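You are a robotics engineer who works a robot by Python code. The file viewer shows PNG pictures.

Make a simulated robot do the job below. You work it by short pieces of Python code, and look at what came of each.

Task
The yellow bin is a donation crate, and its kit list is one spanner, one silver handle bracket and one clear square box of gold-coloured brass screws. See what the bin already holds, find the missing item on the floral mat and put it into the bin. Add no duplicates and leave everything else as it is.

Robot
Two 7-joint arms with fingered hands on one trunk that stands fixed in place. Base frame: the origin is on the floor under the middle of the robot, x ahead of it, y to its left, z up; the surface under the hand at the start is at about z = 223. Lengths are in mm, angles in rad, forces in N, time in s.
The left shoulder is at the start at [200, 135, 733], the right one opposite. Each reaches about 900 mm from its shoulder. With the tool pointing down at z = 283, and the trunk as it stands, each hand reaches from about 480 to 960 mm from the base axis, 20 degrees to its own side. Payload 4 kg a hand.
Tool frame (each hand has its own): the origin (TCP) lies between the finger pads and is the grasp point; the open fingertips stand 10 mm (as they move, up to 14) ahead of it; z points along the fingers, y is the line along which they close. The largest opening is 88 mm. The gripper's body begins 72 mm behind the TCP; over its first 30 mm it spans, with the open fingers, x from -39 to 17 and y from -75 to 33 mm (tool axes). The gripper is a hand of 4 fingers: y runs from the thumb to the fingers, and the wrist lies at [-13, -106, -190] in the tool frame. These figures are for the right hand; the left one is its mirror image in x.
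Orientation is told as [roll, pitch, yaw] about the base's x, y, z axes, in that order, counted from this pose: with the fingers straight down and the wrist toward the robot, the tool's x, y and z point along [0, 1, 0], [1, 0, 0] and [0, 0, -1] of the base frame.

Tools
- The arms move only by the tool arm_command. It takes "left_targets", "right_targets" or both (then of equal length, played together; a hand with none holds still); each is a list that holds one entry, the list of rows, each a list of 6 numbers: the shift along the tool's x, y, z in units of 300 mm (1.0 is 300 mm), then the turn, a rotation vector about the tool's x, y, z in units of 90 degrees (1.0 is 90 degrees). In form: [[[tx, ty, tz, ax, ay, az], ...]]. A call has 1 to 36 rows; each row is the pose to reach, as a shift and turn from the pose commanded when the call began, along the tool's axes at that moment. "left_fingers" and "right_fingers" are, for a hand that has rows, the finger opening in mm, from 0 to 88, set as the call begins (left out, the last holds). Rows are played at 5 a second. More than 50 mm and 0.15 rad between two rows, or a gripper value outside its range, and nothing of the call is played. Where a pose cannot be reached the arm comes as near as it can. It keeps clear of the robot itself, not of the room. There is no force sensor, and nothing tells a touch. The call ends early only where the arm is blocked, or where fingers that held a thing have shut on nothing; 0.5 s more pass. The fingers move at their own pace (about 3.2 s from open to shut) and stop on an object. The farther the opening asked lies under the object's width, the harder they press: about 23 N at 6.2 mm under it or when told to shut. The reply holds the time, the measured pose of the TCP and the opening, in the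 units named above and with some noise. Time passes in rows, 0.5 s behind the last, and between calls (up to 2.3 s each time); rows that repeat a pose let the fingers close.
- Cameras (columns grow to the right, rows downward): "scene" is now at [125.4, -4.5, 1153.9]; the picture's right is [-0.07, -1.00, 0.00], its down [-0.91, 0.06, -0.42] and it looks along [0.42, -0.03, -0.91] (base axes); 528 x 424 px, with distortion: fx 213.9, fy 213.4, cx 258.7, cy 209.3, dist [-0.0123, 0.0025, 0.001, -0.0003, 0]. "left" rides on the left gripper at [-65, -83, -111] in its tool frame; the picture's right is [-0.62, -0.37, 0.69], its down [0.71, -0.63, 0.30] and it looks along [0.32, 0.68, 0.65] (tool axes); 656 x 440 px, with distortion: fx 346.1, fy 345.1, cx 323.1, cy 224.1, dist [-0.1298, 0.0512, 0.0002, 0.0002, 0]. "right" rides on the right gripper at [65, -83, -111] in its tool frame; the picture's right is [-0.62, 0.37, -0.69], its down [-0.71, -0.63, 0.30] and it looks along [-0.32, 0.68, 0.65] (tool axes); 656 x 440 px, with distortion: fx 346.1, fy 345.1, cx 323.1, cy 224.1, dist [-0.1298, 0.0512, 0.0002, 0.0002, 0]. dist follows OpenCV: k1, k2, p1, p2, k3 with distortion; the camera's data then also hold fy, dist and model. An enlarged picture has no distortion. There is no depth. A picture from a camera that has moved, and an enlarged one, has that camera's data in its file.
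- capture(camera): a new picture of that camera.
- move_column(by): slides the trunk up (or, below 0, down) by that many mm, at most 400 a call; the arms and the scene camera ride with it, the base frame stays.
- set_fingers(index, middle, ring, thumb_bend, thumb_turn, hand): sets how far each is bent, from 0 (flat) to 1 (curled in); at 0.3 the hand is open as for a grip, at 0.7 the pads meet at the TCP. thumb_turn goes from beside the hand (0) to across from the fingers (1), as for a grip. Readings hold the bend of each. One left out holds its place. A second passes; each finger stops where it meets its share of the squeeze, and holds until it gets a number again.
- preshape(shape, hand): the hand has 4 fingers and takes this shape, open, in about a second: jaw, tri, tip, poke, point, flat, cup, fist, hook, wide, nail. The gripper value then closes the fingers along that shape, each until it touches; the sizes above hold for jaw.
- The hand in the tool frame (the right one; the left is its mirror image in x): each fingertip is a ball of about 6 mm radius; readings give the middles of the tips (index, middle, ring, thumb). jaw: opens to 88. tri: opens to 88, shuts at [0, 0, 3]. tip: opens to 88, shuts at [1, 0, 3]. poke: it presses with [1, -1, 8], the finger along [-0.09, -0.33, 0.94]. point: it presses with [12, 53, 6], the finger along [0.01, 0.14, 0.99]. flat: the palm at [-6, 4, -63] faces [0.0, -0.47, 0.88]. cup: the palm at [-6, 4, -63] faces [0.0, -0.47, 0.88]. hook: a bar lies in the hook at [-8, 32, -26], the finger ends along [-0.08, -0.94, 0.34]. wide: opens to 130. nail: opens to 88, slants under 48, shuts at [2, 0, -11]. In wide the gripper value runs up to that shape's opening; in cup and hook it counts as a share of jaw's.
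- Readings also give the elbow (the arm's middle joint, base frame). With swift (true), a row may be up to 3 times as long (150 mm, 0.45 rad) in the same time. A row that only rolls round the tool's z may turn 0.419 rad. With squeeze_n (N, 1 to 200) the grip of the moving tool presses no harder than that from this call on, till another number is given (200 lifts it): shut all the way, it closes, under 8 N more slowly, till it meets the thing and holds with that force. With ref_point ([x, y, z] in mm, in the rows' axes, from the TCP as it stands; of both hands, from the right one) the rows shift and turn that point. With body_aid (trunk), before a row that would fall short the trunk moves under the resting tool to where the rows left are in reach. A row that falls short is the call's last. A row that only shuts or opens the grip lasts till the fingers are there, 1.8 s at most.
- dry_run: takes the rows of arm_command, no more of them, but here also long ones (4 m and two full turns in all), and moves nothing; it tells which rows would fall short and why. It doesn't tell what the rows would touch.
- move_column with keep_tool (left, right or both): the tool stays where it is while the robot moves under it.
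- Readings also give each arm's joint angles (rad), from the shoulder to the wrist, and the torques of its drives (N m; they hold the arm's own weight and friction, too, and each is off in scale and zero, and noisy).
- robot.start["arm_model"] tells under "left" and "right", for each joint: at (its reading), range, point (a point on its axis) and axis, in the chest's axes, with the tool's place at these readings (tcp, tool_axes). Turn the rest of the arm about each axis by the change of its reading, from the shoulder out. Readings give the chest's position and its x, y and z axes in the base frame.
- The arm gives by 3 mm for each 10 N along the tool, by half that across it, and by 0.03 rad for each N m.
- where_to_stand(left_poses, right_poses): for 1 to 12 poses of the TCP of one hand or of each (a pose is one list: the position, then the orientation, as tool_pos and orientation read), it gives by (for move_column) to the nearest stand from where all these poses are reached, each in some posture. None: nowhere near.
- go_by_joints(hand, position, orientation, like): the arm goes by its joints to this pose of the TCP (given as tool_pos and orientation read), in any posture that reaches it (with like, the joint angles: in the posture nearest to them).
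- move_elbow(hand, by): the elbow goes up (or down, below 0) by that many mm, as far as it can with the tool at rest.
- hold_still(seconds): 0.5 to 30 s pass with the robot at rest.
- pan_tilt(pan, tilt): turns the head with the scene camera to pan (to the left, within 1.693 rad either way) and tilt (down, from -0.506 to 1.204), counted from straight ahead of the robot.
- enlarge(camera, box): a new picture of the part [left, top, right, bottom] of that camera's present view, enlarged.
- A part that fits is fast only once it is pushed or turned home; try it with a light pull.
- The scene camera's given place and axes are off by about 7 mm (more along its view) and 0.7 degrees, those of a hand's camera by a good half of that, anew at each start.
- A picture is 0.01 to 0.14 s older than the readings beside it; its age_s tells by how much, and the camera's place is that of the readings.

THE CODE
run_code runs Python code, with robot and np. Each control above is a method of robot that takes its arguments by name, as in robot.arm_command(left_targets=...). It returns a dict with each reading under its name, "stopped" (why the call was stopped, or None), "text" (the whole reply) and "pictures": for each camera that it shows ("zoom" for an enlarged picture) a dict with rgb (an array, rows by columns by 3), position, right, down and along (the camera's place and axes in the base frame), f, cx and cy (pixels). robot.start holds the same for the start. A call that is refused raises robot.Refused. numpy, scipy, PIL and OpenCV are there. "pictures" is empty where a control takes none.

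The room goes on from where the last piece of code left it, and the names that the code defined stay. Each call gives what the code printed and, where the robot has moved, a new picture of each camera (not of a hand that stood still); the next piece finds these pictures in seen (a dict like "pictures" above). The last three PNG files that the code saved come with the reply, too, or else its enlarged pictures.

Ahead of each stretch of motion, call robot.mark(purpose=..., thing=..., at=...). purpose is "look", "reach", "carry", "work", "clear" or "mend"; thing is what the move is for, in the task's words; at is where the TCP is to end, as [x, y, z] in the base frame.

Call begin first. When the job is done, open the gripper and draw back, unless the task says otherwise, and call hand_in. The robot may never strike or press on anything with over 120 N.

Request:
begin()

```text
The code runs in /workdir/runs/start0.
time: 0.0
left_tool_pos: [598.5, 244.4, 580.5]
left_orientation: [0.001, 0.003, 0.0]
left_grip_width: 87.5
left_shape: jaw
left_bend: [0.3, 0.3, 0.3, 0.3, 0.97]
left_fingertips: [[-5.5, 49.9, 1.9], [8.8, 50.1, 2.9], [23.2, 50.0, -0.3], [0.0, -50.5, 0.4]]
left_joint angles: [0.206, 0.379, -0.213, 2.396, 2.231, 0.387, -2.552]
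left_joint torques: [0.44, -8.89, 0.0, -4.38, 0.05, 0.51, 0.08]
left_elbow: [360.2, 176.4, 1055.2]
right_tool_pos: [619.1, -228.1, 544.5]
right_orientation: [0.0, 0.002, 0.001]
right_grip_width: 87.6
right_shape: jaw
right_bend: [0.3, 0.3, 0.3, 0.3, 0.97]
right_fingertips: [[5.6, 49.6, 2.9], [-8.2, 49.6, 2.7], [-22.8, 50.0, -0.2], [0.4, -50.7, 1.0]]
right_joint angles: [-0.049, 0.536, -0.429, 2.361, 2.328, 0.517, -2.529]
right_joint torques: [2.07, -10.56, -1.38, -1.19, -0.02, 0.47, -0.19]
right_elbow: [415.8, -141.4, 1025.4]
trunk travel left (down, up): [-188.0, 582.0]
chest position: [201.5, 0.0, 732.0]
chest axes: [[1.0, -0.0002, -0.0014], [0.0002, 1.0, 0.0], [0.0014, 0.0, 1.0]]
head pan, tilt: [-0.07, 1.136]
at 0 s; pictures: scene, right, left
```

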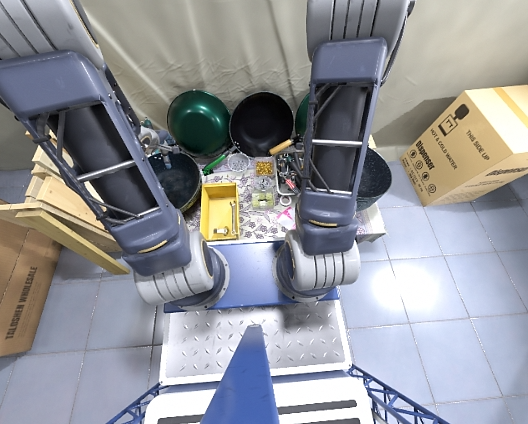

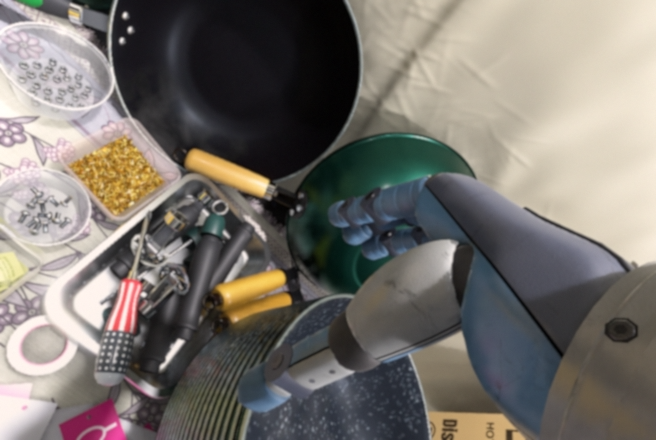

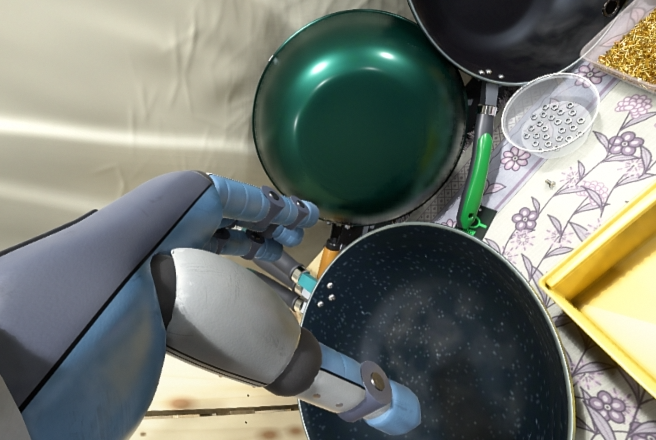

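```python
from PIL import Image
import cv2
def save(p,name,scale=1):
    im=Image.fromarray(np.asarray(p['rgb']).astype(np.uint8))
    if scale!=1: im=im.resize((int(im.width*scale),int(im.height*scale)),Image.LANCZOS)
    im.save(name)
print(robot.start.keys())
print(robot.start['pictures']['scene'].keys())
z1=robot.enlarge(camera='scene',box=[180,130,330,250])['pictures']['zoom']
z2=robot.enlarge(camera='scene',box=[180,175,268,246])['pictures']['zoom']
z3=robot.enlarge(camera='scene',box=[220,145,308,216])['pictures']['zoom']
for z in (z1,z2,z3):
    print({k:(v if k!='rgb' else v.shape) for k,v in z.items()})
save(z1,'a.png',2);save(z2,'b.png',2);save(z3,'c.png',2)
```

```text
dict_keys(['stopped', 'text', 'time', 'left_tool_pos', 'left_orientation', 'left_grip_width', 'left_shape', 'left_bend', 'left_fingertips', 'left_joint angles', 'left_joint torques', 'left_elbow', 'right_tool_pos', 'right_orientation', 'right_grip_width', 'right_shape', 'right_bend', 'right_fingertips', 'right_joint angles', 'right_joint torques', 'right_elbow', 'trunk travel left (down, up)', 'chest position', 'chest axes', 'head pan, tilt', 'pictures', 'arm_model'])
dict_keys(['position', 'right', 'down', 'along', 'f', 'cx', 'cy', 'fy', 'dist', 'model', 'age_s', 'rgb'])
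{'position': array([ 125.4,   -4.5, 1153.9]), 'right': array([-7.080e-02, -9.975e-01,  1.000e-04]), 'down': array([-0.9057,  0.0642, -0.4191]), 'along': array([ 0.418 , -0.0298, -0.9079]), 'f': 749.6, 'cx': 276.9, 'cy': 280.7, 'age_s': 0.027, 'rgb': (425, 528, 3)}
{'position': array([ 125.4,   -4.5, 1153.9]), 'right': array([-7.080e-02, -9.975e-01,  1.000e-04]), 'down': array([-0.9057,  0.0642, -0.4191]), 'along': array([ 0.418 , -0.0298, -0.9079]), 'f': 1274.8, 'cx': 471.2, 'cy': 205.4, 'age_s': 0.027, 'rgb': (425, 528, 3)}
{'position': array([ 125.4,   -4.5, 1153.9]), 'right': array([-7.080e-02, -9.975e-01,  1.000e-04]), 'down': array([-0.9057,  0.0642, -0.4191]), 'along': array([ 0.418 , -0.0298, -0.9079]), 'f': 1273.3, 'cx': 232.2, 'cy': 385.0, 'age_s': 0.027, 'rgb': (425, 528, 3)}
at 0 s; pictures: a.png, b.png, c.png
```

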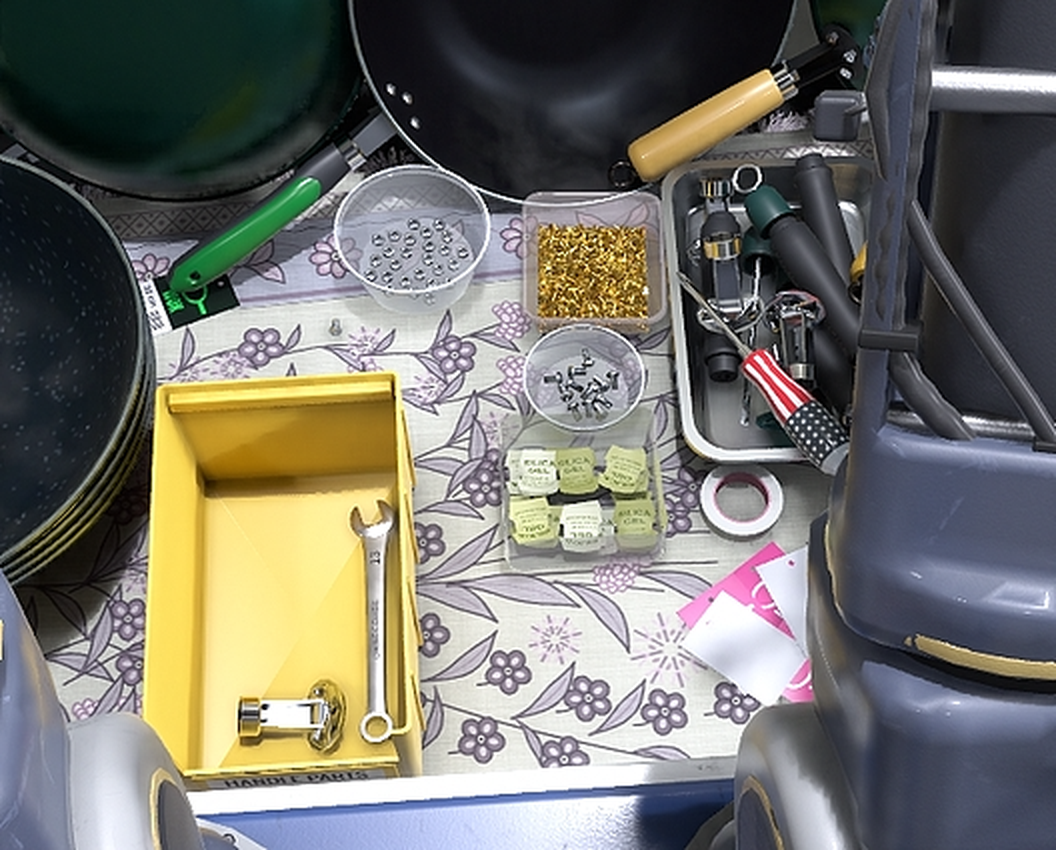

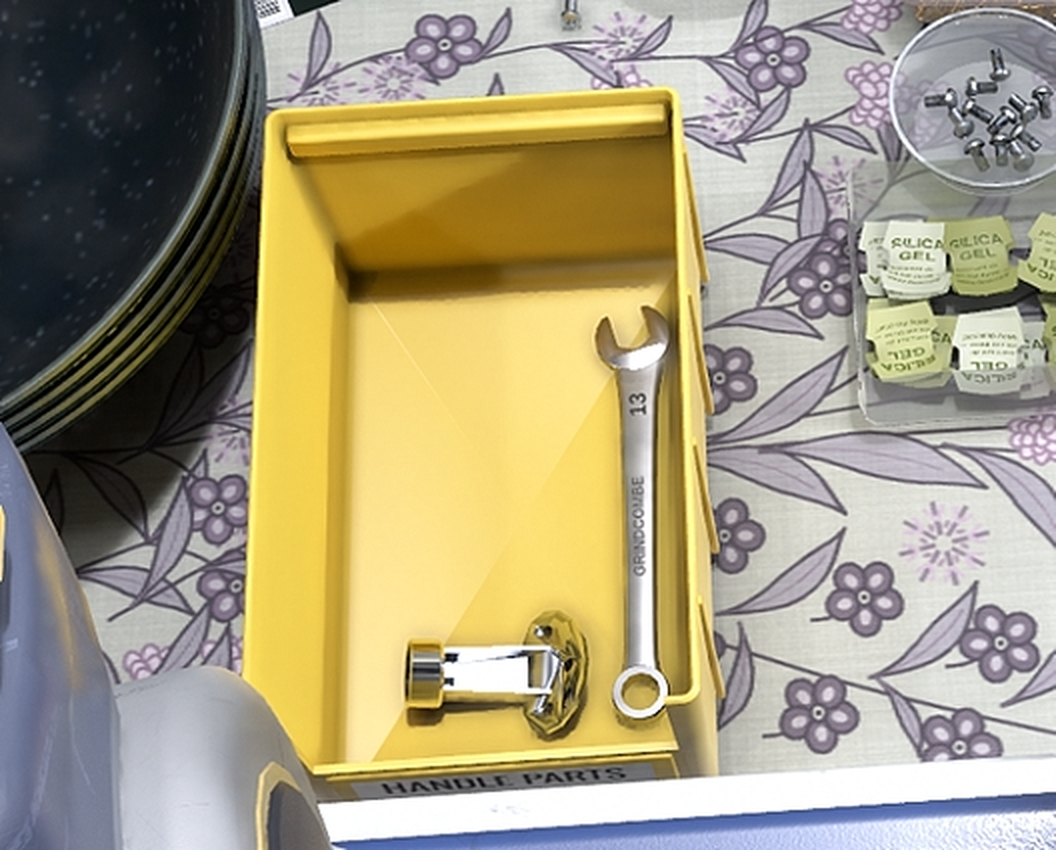

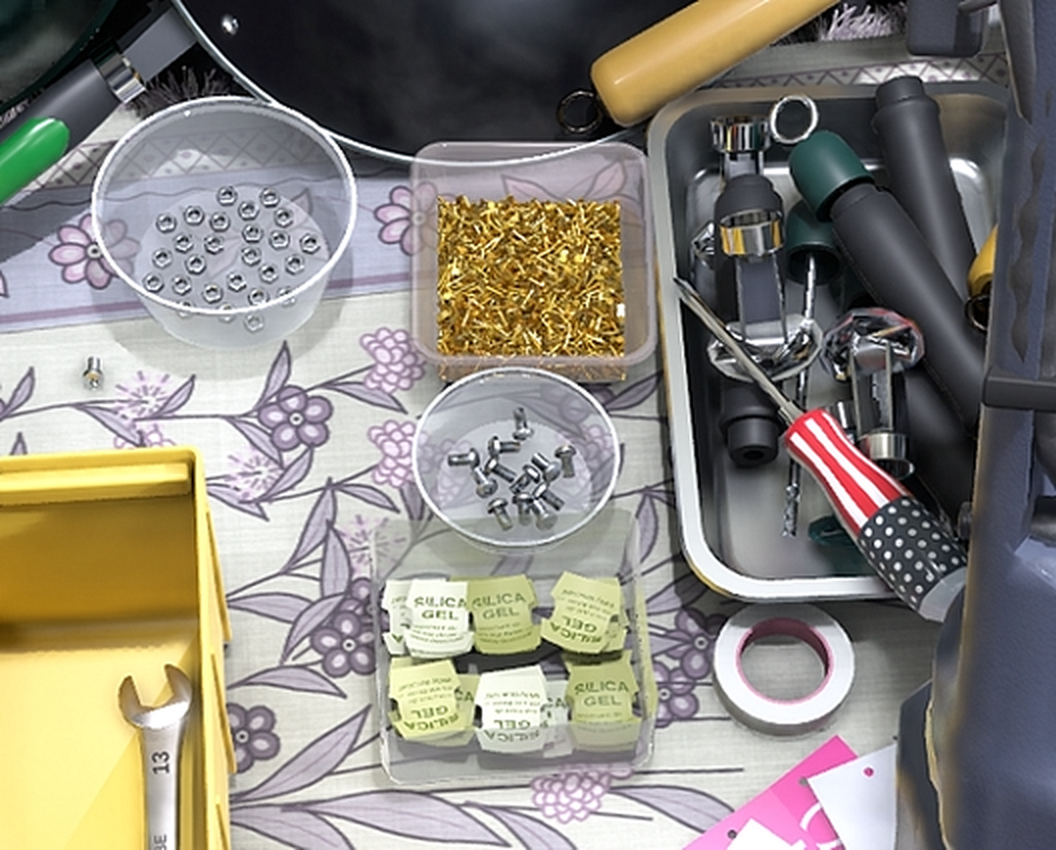

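```python
zs=robot.enlarge(camera='scene',box=[240,145,290,185])['pictures']['zoom']
zr=robot.enlarge(camera='right',box=[0,90,240,250])['pictures']['zoom']
zl=robot.enlarge(camera='left',box=[490,0,656,111])['pictures']['zoom']
for z in (zs,zr,zl):
    print({k:(v if k!='rgb' else v.shape) for k,v in z.items()})
save(zs,'a.png',2);save(zr,'b.png',2);save(zl,'c.png',2)
```

```text
{'position': array([ 125.4,   -4.5, 1153.9]), 'right': array([-7.080e-02, -9.975e-01,  1.000e-04]), 'down': array([-0.9057,  0.0642, -0.4191]), 'along': array([ 0.418 , -0.0298, -0.9079]), 'f': 2255.0, 'cx': 197.1, 'cy': 681.6, 'age_s': 0.027, 'rgb': (425, 528, 3)}
{'position': array([ 534.2, -161. ,  656.8]), 'right': array([ 0.3701, -0.619 ,  0.6927]), 'down': array([-0.6296, -0.7155, -0.3029]), 'along': array([ 0.6831, -0.324 , -0.6545]), 'f': 845.7, 'cx': 860.7, 'cy': 366.7, 'age_s': 0.022, 'rgb': (444, 656, 3)}
{'position': array([515.9, 178.4, 691.9]), 'right': array([-0.3682, -0.6202, -0.6926]), 'down': array([-0.6299,  0.7144, -0.3048]), 'along': array([ 0.6839,  0.324 , -0.6537]), 'f': 1204.3, 'cx': -605.5, 'cy': 853.3, 'age_s': 0.053, 'rgb': (444, 656, 3)}
at 0 s; pictures: a.png, b.png, c.png
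```

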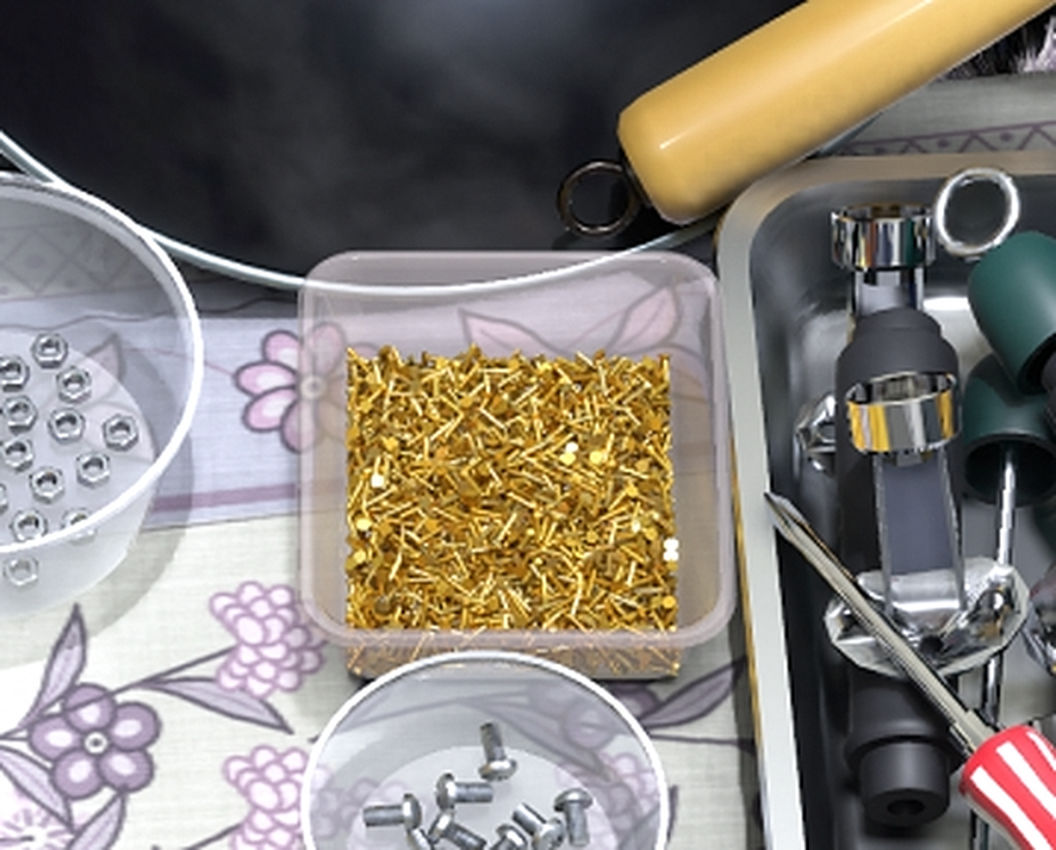

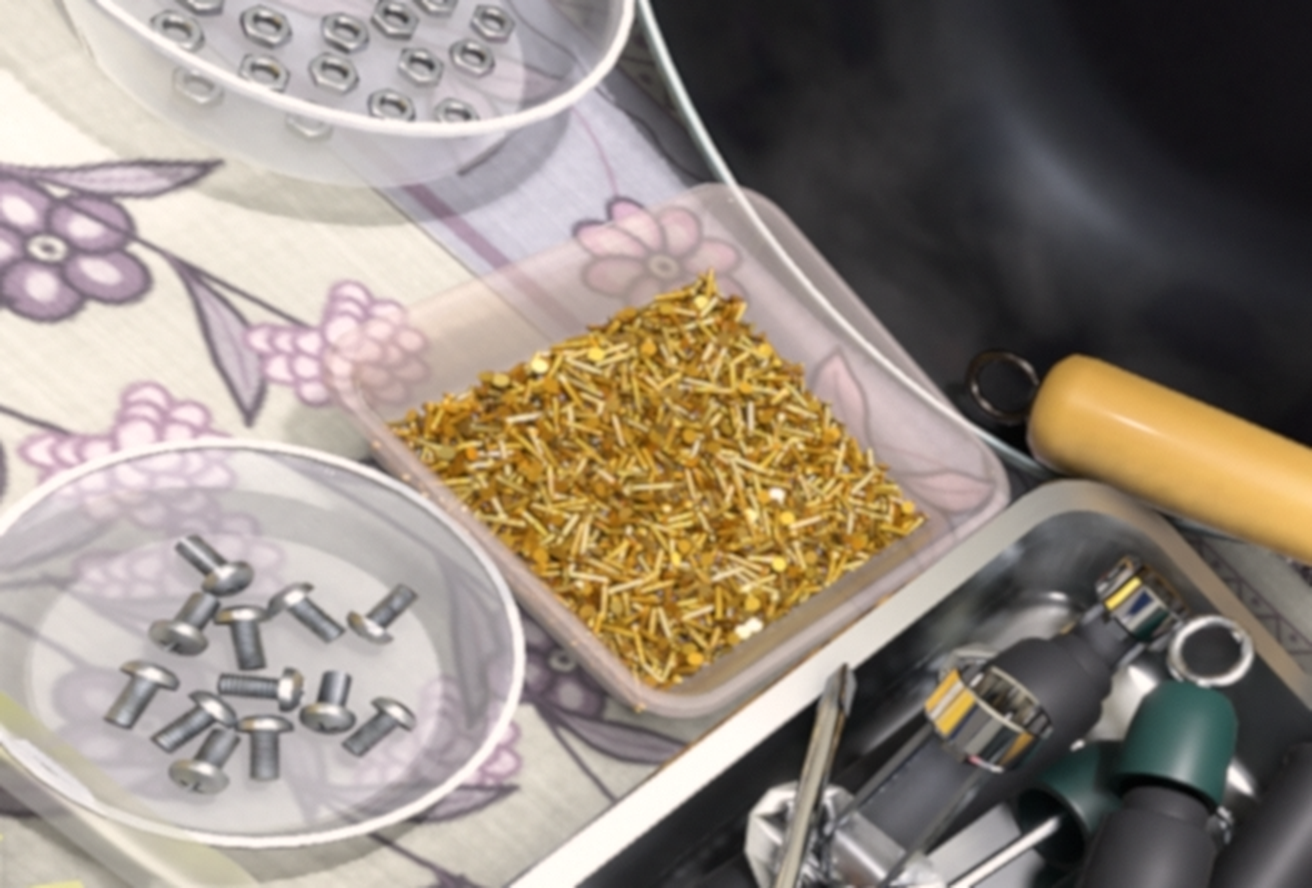

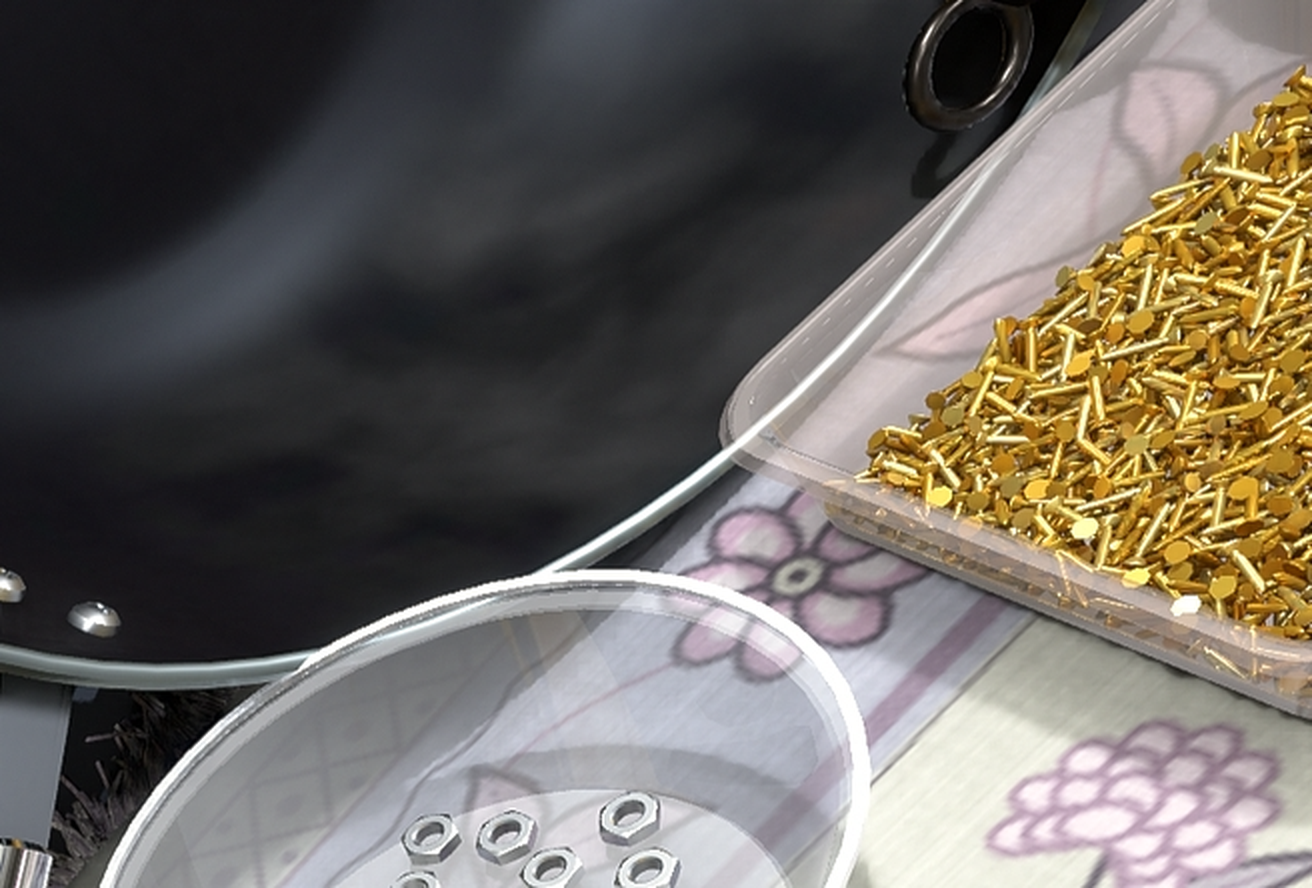

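```python
def ray(p,u,v,s=1):
    u=(u+0.5)/s-0.5; v=(v+0.5)/s-0.5
    if p.get('dist') is not None and np.any(np.array(p.get('dist'))!=0):
        K=np.array([[p['f'],0,p['cx']],[0,p.get('fy',p['f']),p['cy']],[0,0,1.]])
        x,y=cv2.undistortPoints(np.array([[[u,v]]],float),K,np.array(p['dist'],float))[0,0]
    else:
        x=(u-p['cx'])/p['f']; y=(v-p['cy'])/p.get('fy',p['f'])
    d=np.array(p['right'])*x+np.array(p['down'])*y+np.array(p['along'])
    return np.array(p['position'],float),d/np.linalg.norm(d)
def tri(*rs):
    A=np.zeros((3,3));b=np.zeros(3)
    for o,d in rs:
        M=np.eye(3)-np.outer(d,d);A+=M;b+=M@o
    X=np.linalg.solve(A,b)
    return X.round(1),[round(float(np.linalg.norm(np.cross(X-o,d))),1) for o,d in rs]
def onz(r,z):
    o,d=r; return (o+d*(z-o[2])/d[2]).round(1)
def proj(p,X,s=1):
    X=np.array(X,float)-np.array(p['position'])
    z=X@np.array(p['along']);x=X@np.array(p['right'])/z;y=X@np.array(p['down'])/z
    if p.get('dist') is not None:
        k1,k2,p1,p2,k3=p['dist'];r2=x*x+y*y;c=1+k1*r2+k2*r2*r2+k3*r2**3
        x,y=x*c+2*p1*x*y+p2*(r2+2*x*x),y*c+p1*(r2+2*y*y)+2*p2*x*y
    return np.array([(x*p['f']+p['cx']+.5)*s-.5,(y*p.get('fy',p['f'])+p['cy']+.5)*s-.5])
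S=lambda u,v:ray(zs,u,v,2);R=lambda u,v:ray(zr,u,v,2);L=lambda u,v:ray(zl,u,v,2)
print('flower',tri(S(313,385),R(662,266),L(800,574)),tri(R(662,266),L(800,574)),tri(S(313,385),R(662,266)))
print('flower2',tri(S(95,742),R(46,248)))
print('ring',tri(S(598,198),R(1002,388),L(968,62)),tri(R(1002,388),L(968,62)))
print('screwdriver tip',tri(S(768,495),R(846,665)))
print('white screw',tri(S(377,481),R(540,366),L(1085,528)),tri(R(540,366),L(1085,528)))
print('white screw2',tri(S(571,448),R(776,495)))
print('white screw3',tri(S(671,549),R(748,628)))
print('rim far-left',tri(S(312,266),R(725,184),L(722,425)),tri(R(725,184),L(722,425)))
print('rim far-right',tri(S(706,268),R(1006,490)))
print('rim near-right',tri(S(722,632),R(672,718)))
print('rim near-left',tri(S(314,628),R(328,362)))
print('handle end',tri(S(640,165),R(1042,405)))
print('ring2',tri(S(977,210),R(1210,652)))
```

```text
flower (array([803.8, -42.6, 235.4]), [14.6, 9.8, 5.4]) (array([803.5, -48.5, 225.4]), [0.7, 0.7]) (array([827.6, -37.9, 205. ]), [11.1, 11.1])
flower2 (array([719.1,  20.6, 215.1]), [10.6, 10.6])
ring (array([ 837.2, -114.7,  258.3]), [14.6, 10.4, 4.6]) (array([ 837.7, -121.4,  247.7]), [1.5, 1.5])
screwdriver tip (array([ 740.7, -143.9,  273.4]), [10.4, 10.4])
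white screw (array([757.7, -53.2, 255. ]), [14.8, 13.8, 1.1]) (array([757. , -58.3, 242.8]), [5.4, 5.4])
white screw2 (array([ 787. , -101.8,  229. ]), [11.2, 11.2])
white screw3 (array([ 745.4, -122.9,  246. ]), [10.7, 10.7])
rim far-left (array([812.2, -43.1, 270.1]), [14.7, 10.3, 4.7]) (array([811. , -48.6, 261.6]), [1.9, 1.9])
rim far-right (array([ 829.7, -137.4,  241.3]), [10.7, 10.7])
rim near-right (array([ 704.4, -129.6,  273.1]), [10.0, 10.0])
rim near-left (array([725. , -33.8, 250.2]), [10.3, 10.3])
handle end (array([ 876.1, -125.3,  221.8]), [12.5, 12.5])
ring2 (array([ 798.9, -197.6,  298.1]), [11.2, 11.2])
at 0 s; pictures: none, as the robot has not moved
```

```python
def tiles(cam,boxes):
    return [robot.enlarge(camera=cam,box=b)['pictures']['zoom'] for b in boxes]
def ortho(ps,z,xr=(400,900),yr=(-300,250),res=0.5):
    xs=np.arange(xr[1],xr[0],-res);ys=np.arange(yr[1],yr[0],-res)
    X,Y=np.meshgrid(xs,ys,indexing='ij')
    P=np.stack([X,Y,np.full_like(X,z)],-1).reshape(-1,3)
    out=np.zeros(X.shape+(3,),np.uint8)
    for p in ps:
        uv=proj(p,P).astype(np.float32)
        u=uv[0].reshape(X.shape);v=uv[1].reshape(X.shape)
        h,w=p['rgb'].shape[:2]
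        m=(u>1)&(u<w-2)&(v>1)&(v<h-2)&(((P-p['position'])@p['along']).reshape(X.shape)>0)
        im=cv2.remap(np.asarray(p['rgb']).astype(np.uint8),u,v,cv2.INTER_LINEAR)
        out[m]=im[m]
    return out
TS=tiles('scene',[[x,y,x+75,y+60] for x in (180,245) for y in (135,187)])
TR=tiles('right',[[0,y,240,y+160] for y in (0,140,280)]+[[200,y,440,y+160] for y in (0,140)])
TL=tiles('left',[[416,y,656,y+160] for y in (0,140,280)])
oS,oR,oL=[ortho(t,223) for t in (TS,TR,TL)]
for o,n in zip((oS,oR,oL),'abc'): Image.fromarray(o).save(n+'.png')
```

```text
at 0 s; pictures: a.png, b.png, c.png
```

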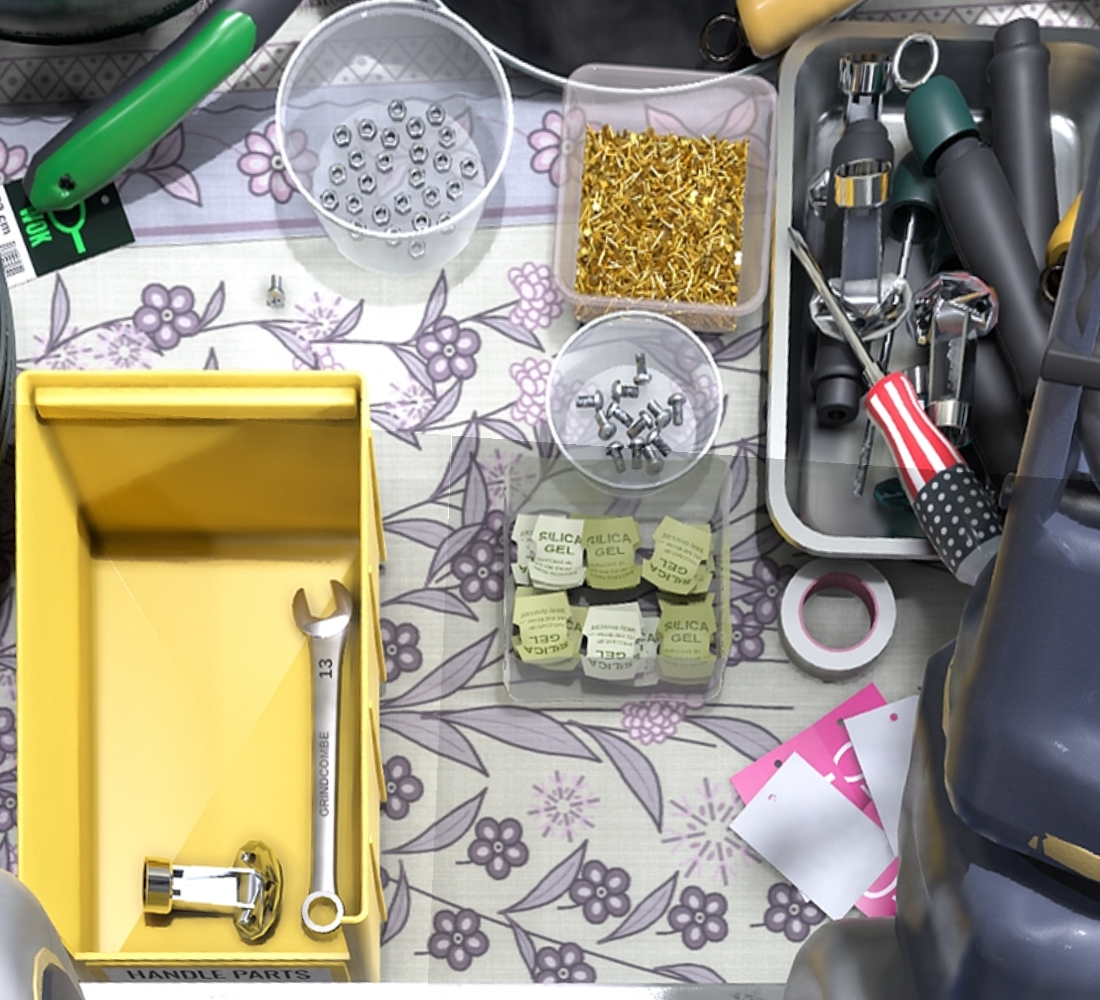

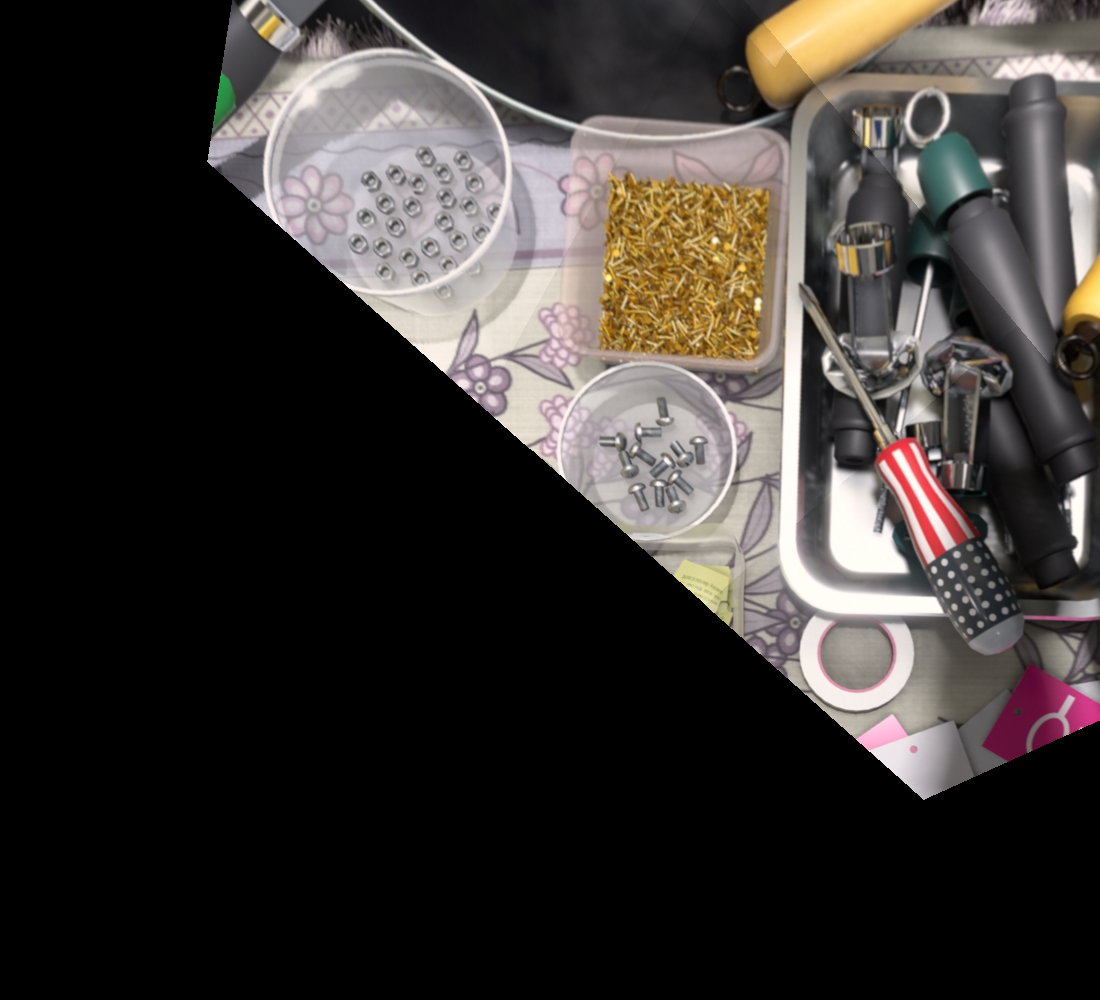

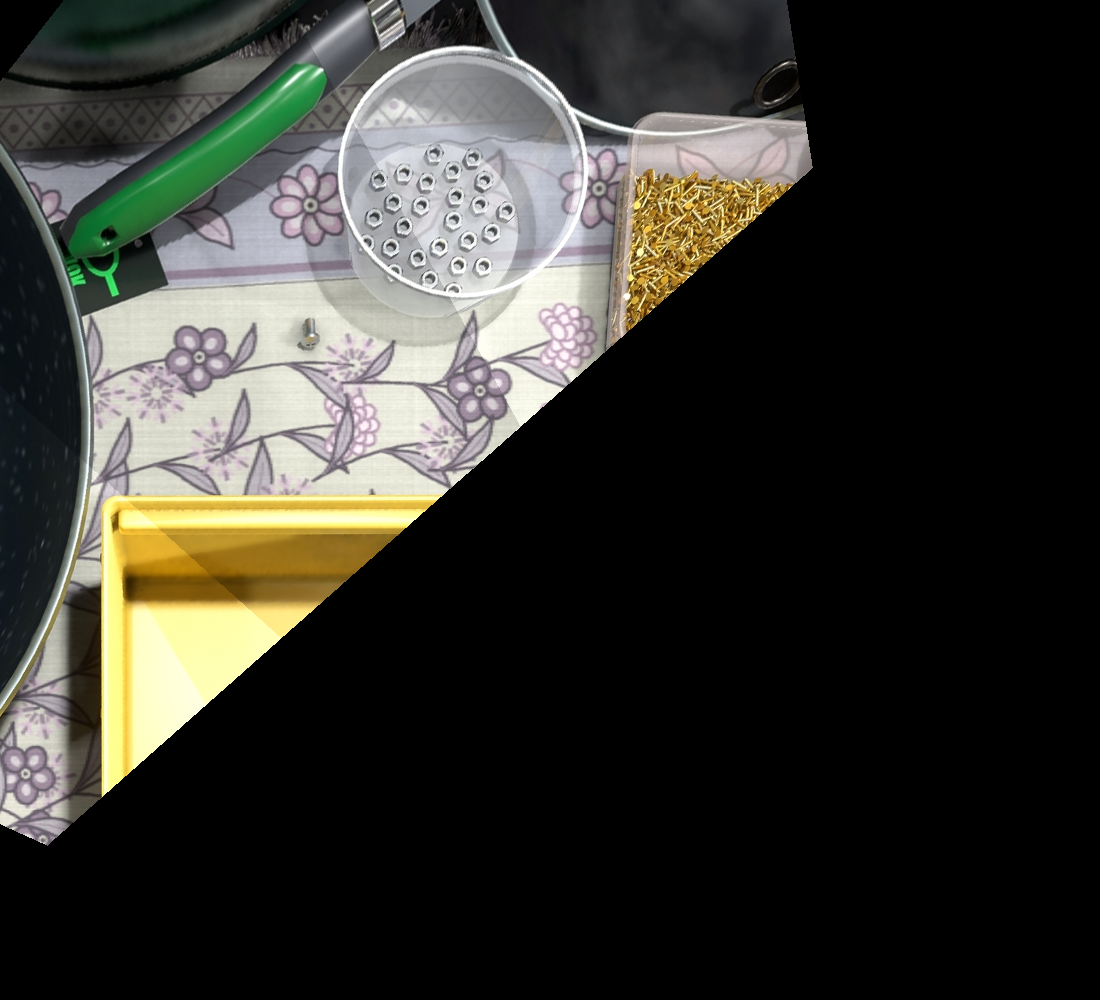

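```python
from scipy.optimize import least_squares
from scipy.spatial.transform import Rotation as Rot
cams={'S':zs,'R':zr,'L':zl}
def oray(c,col,row):
    P=np.array([900-row*.5,250-col*.5,223.]);o=np.array(cams[c]['position'],float);d=P-o
    return o,d/np.linalg.norm(d)
obs=[ # (planar, {cam: ray})
 (1,{'S':oray('S',447,350),'R':oray('R',481,387),'L':oray('L',480,391)}),
 (1,{'S':oray('S',167,314),'L':oray('L',199,357)}),
 (1,{'S':oray('S',279,163),'R':oray('R',314,206),'L':oray('L',311,205)}),
 (1,{'S':S(313,385),'R':R(662,266),'L':L(800,574)}),
 (1,{'S':oray('S',893,717),'R':oray('R',913,749)}),
 (1,{'S':oray('S',443,271),'R':oray('R',476,310),'L':oray('L',474,312)}),
 (1,{'S':oray('S',201,203),'L':oray('L',234,247)}),
 (1,{'S':oray('S',104,202),'L':oray('L',138,244)}),
 (0,{'S':S(598,198),'R':R(1002,388),'L':L(968,62)}),
 (0,{'S':S(768,495),'R':R(846,665)}),
 (0,{'S':S(571,448),'R':R(776,495)}),
 (0,{'S':S(671,549),'R':R(748,628)}),
 (0,{'S':S(977,210),'R':R(1210,652)}),
 (0,{'S':oray('S',397,110),'R':oray('R',425,157),'L':oray('L',434,154)}),
 (0,{'S':oray('S',343,135),'R':oray('R',371,181),'L':oray('L',378,180)}),
 (0,{'S':oray('S',66,182),'L':oray('L',108,234)}),
 (0,{'S':oray('S',20,375),'L':oray('L',106,500)}),
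]
def corr(c,r,x):
    i='SRL'.index(c);t=x[6*i:6*i+3];w=x[6*i+3:6*i+6]
    return r[0]+t,Rot.from_rotvec(w).apply(r[1])
def res(x):
    out=[]
    for i,(st,sr) in enumerate([(6,.012),(3,.006),(3,.006)]):
        out+=list(x[6*i:6*i+3]/st)+list(x[6*i+3:6*i+6]/sr)
    out.append((x[18]-223)/3)
    for k,(pl,o) in enumerate(obs):
        X=x[19+3*k:22+3*k]
        if pl: out.append((X[2]-x[18])/.5)
        for c,r in o.items():
            a,d=corr(c,r,x); out+=list(np.cross(X-a,d)/.6)
    return np.array(out)
x0=np.concatenate([np.zeros(18),[223]]+[onz(list(o.values())[-1],230) for _,o in obs])
sol=least_squares(res,x0,x_scale='jac');xb=sol.x
print(sol.cost,xb[:18].reshape(3,6).round(4),xb[18]);print(xb[19:].reshape(-1,3).round(1))
def fix(p,c):
    i='SRL'.index(c);q=dict(p);Rm=Rot.from_rotvec(xb[6*i+3:6*i+6])
    q['position']=np.array(p['position'])+xb[6*i:6*i+3]
    for k in('right','down','along'):q[k]=Rm.apply(np.array(p[k]))
    return q
fs,fr,fl=fix(zs,'S'),fix(zr,'R'),fix(zl,'L')
TSf=[fix(p,'S') for p in TS];TRf=[fix(p,'R') for p in TR];TLf=[fix(p,'L') for p in TL]
rows=[]
for z in (255,262,269):
    rows.append(np.hstack([ortho(t,z,(660,860),(-180,0),0.4) for t in (TSf+[fs],TRf+[fr],TLf+[fl])]))
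Image.fromarray(np.vstack(rows)).save('a.png')
```

```text
11.199541026035776 [[-2.3898e+00 -4.6402e+00 -3.1231e+00 -5.0000e-03  1.1800e-02 -3.6000e-03]
 [-2.2485e+00  7.9350e-01  4.0121e+00  8.0000e-04 -1.5000e-03  3.4000e-03]
 [ 2.8460e+00  3.6660e-01 -2.8338e+00  5.0000e-03  1.0000e-03 -9.0000e-04]] 222.602544189965
[[ 705.8   13.9  222.4]
 [ 722.9  153.1  222.6]
 [ 797.5   97.6  222.7]
 [ 805.3  -45.   222.8]
 [ 524.2 -205.8  222.7]
 [ 744.9   16.4  222.4]
 [ 777.4  135.9  222.6]
 [ 778.5  183.7  222.6]
 [ 840.4 -118.7  244.6]
 [ 739.9 -149.1  259.2]
 [ 773.6 -106.5  234.8]
 [ 741.3 -127.6  236.8]
 [ 802.2 -204.6  280.8]
 [ 818.1   38.7  229.6]
 [ 806.2   65.6  229. ]
 [ 770.6  197.2  246.4]
 [ 615.7  193.9  349. ]]
at 0 s; pictures: a.png
```

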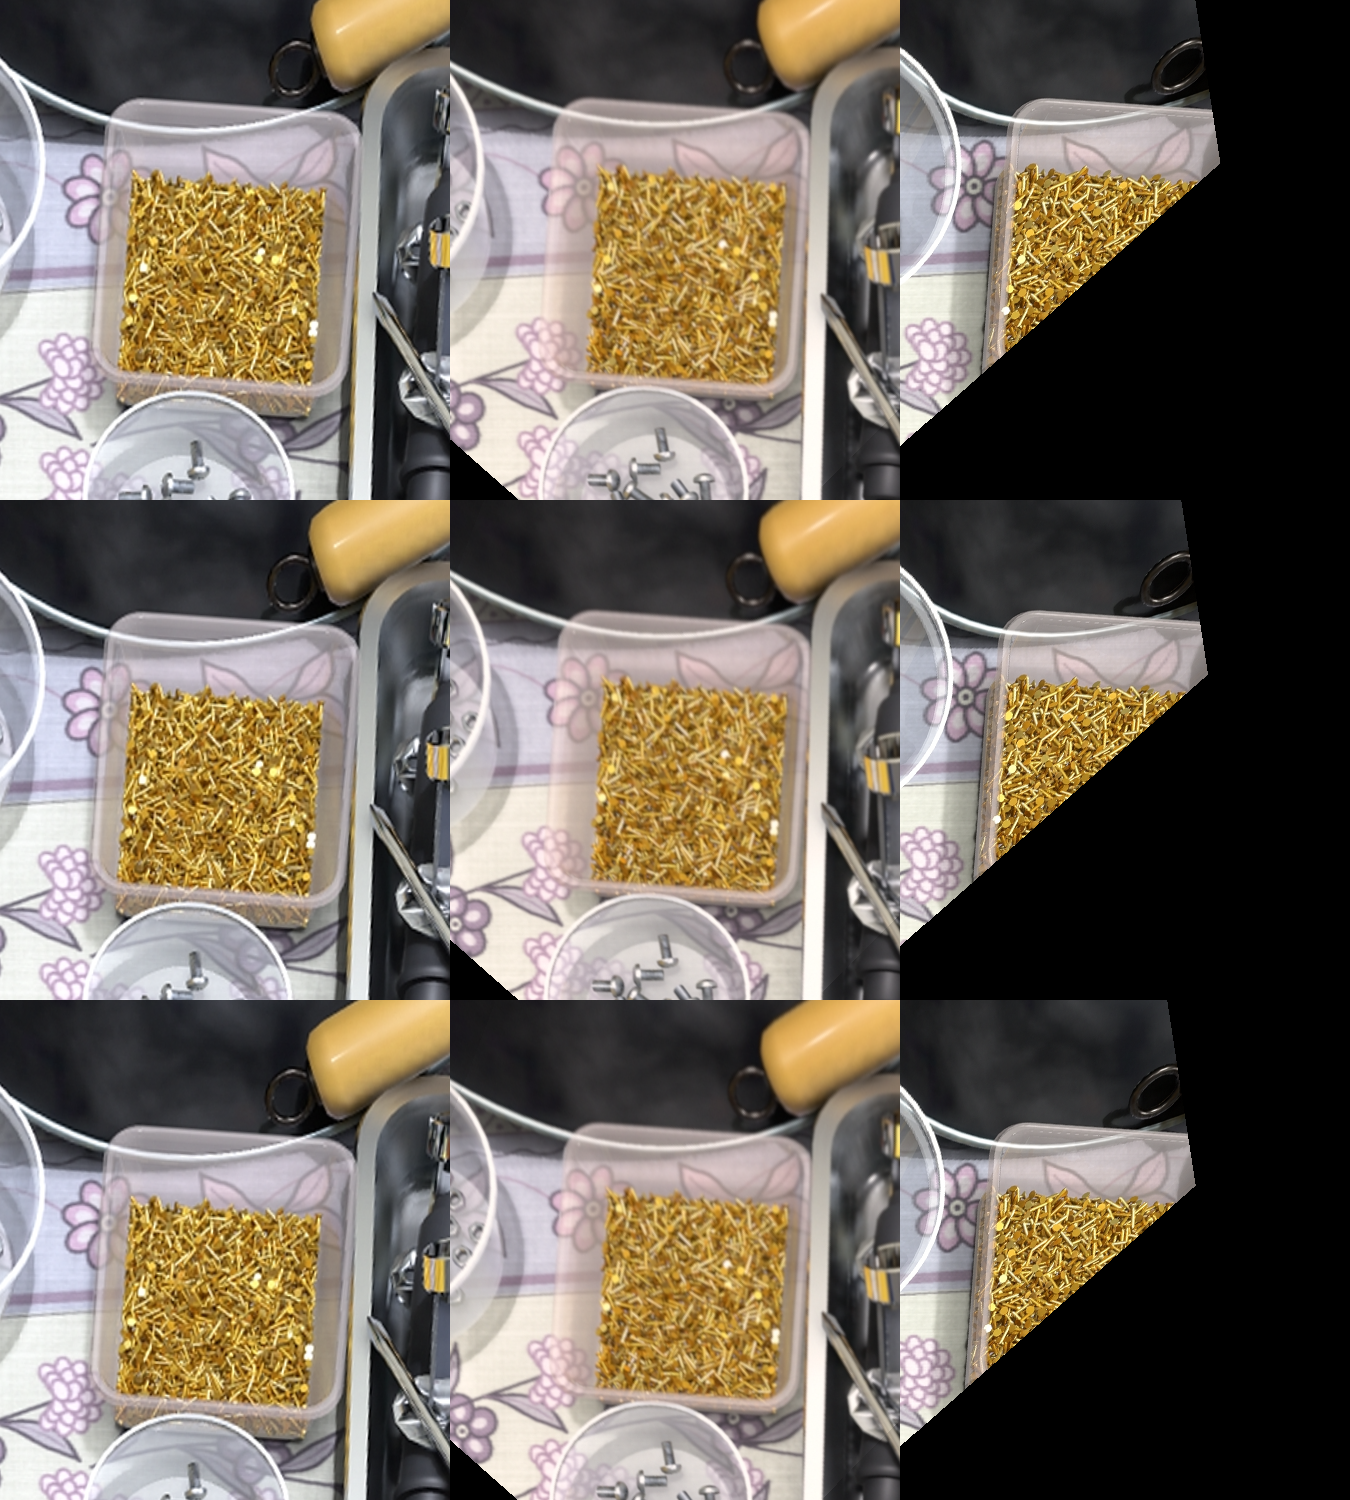

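```python
def grid(im,xr,yr,res,step=20):
    im=im.copy();ov=im.copy()
    for x in range(int(np.ceil(xr[0]/step))*step,xr[1]+1,step):
        r=int(round((xr[1]-x)/res));cv2.line(ov,(0,r),(im.shape[1],r),(0,255,255),1)
    for y in range(int(np.ceil(yr[0]/step))*step,yr[1]+1,step):
        c=int(round((yr[1]-y)/res));cv2.line(ov,(c,0),(c,im.shape[0]),(0,255,255),1)
    im=cv2.addWeighted(im,.65,ov,.35,0)
    for x in range(int(np.ceil(xr[0]/step))*step,xr[1]+1,step):
        cv2.putText(im,str(x),(2,int(round((xr[1]-x)/res))-2),0,.45,(255,0,0),1,cv2.LINE_AA)
    for y in range(int(np.ceil(yr[0]/step))*step,yr[1]+1,step):
        cv2.putText(im,str(y),(int(round((yr[1]-y)/res))+2,12),0,.45,(255,0,0),1,cv2.LINE_AA)
    return im
def og(ps,z,xr,yr,res,step=20): return grid(ortho(ps,z,xr,yr,res),xr,yr,res,step)
f2=fix(z2,'S')
xr,yr=(340,660),(20,240)
Image.fromarray(np.hstack([og([f2],349,xr,yr,.35),og([f2],226,xr,yr,.35)])).save('a.png')
Image.fromarray(np.hstack([og(TLf,349,xr,yr,.35),og(TLf,226,xr,yr,.35)])).save('b.png')
save(robot.enlarge(camera='scene',box=[110,70,420,320])['pictures']['zoom'],'c.png',2.5)
print(robot.start['arm_model'])
```

```text
{'left': {'at': [0.2056, 0.37926, -0.21328, 2.39704, 2.2314, 0.38781, -2.5515], 'range': [[-2.16421, 2.16421], [-1.46608, 2.05949], [-2.56563, 2.56563], [0.03491, 2.56563], [-2.86234, 2.86234], [-2.00713, 2.00713], [-3.00197, 3.00197]], 'point': [[-0.8, 135.0, -149.4], [-1.1, 135.0, 0.6], [38.0, 143.1, 101.1], [160.4, 176.7, 322.2], [224.0, 210.8, 240.8], [290.9, 256.5, 39.1], [333.1, 256.5, -16.7]], 'axis': [[-0.0014, 0.0, 1.0], [-0.2041, 0.979, -0.0003], [-0.3612, -0.0755, -0.9294], [-0.392, 0.9167, 0.0778], [-0.3077, -0.2104, 0.9279], [-0.4441, -0.8308, -0.3356], [-0.6031, 0.0002, 0.7976]], 'slides': [False, False, False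, False, False, False, False], 'tcp': [397.1, 243.9, -150.5], 'tool_axes': [[0.0003, 1.0, 0.0], [1.0, -0.0003, 0.0017], [0.0017, 0.0, -1.0]]}, 'right': {'at': [-0.04922, 0.53669, -0.43022, 2.36108, 2.32879, 0.51679, -2.52951], 'range': [[-2.16421, 2.16421], [-1.46608, 2.05949], [-2.56563, 2.56563], [0.03491, 2.56563], [-2.86234, 2.86234], [-2.00713, 2.00713], [-3.00197, 3.00197]], 'point': [[-0.8, -135.0, -149.4], [-1.1, -135.0, 0.6], [54.0, -132.3, 93.6], [212.2, -140.0, 293.4], [267.2, -178.3, 207.8], [311.1, -240.0, 4.1], [353.3, -240.0, -51.8]], 'axis': [[0.0014, 0.0, -1.0], [-0.0492, 0.9988, 0.0], [0.5094, 0.0251, 0.8602], [0.3136, 0.9254, -0.2127], [0.202, -0.2839, -0.9373], [0.4582, -0.8185, 0.3466], [0.6033, -0.0001, -0.7975]], 'slides': [False, False, False, False, False, False, False], 'tcp': [417.3, -227.4, -185.6], 'tool_axes': [[0.0001, 1.0, 0.0], [1.0, -0.0001, 0.0018], [0.0018, 0.0, -1.0]]}}
at 0 s; pictures: a.png, b.png, c.png
```

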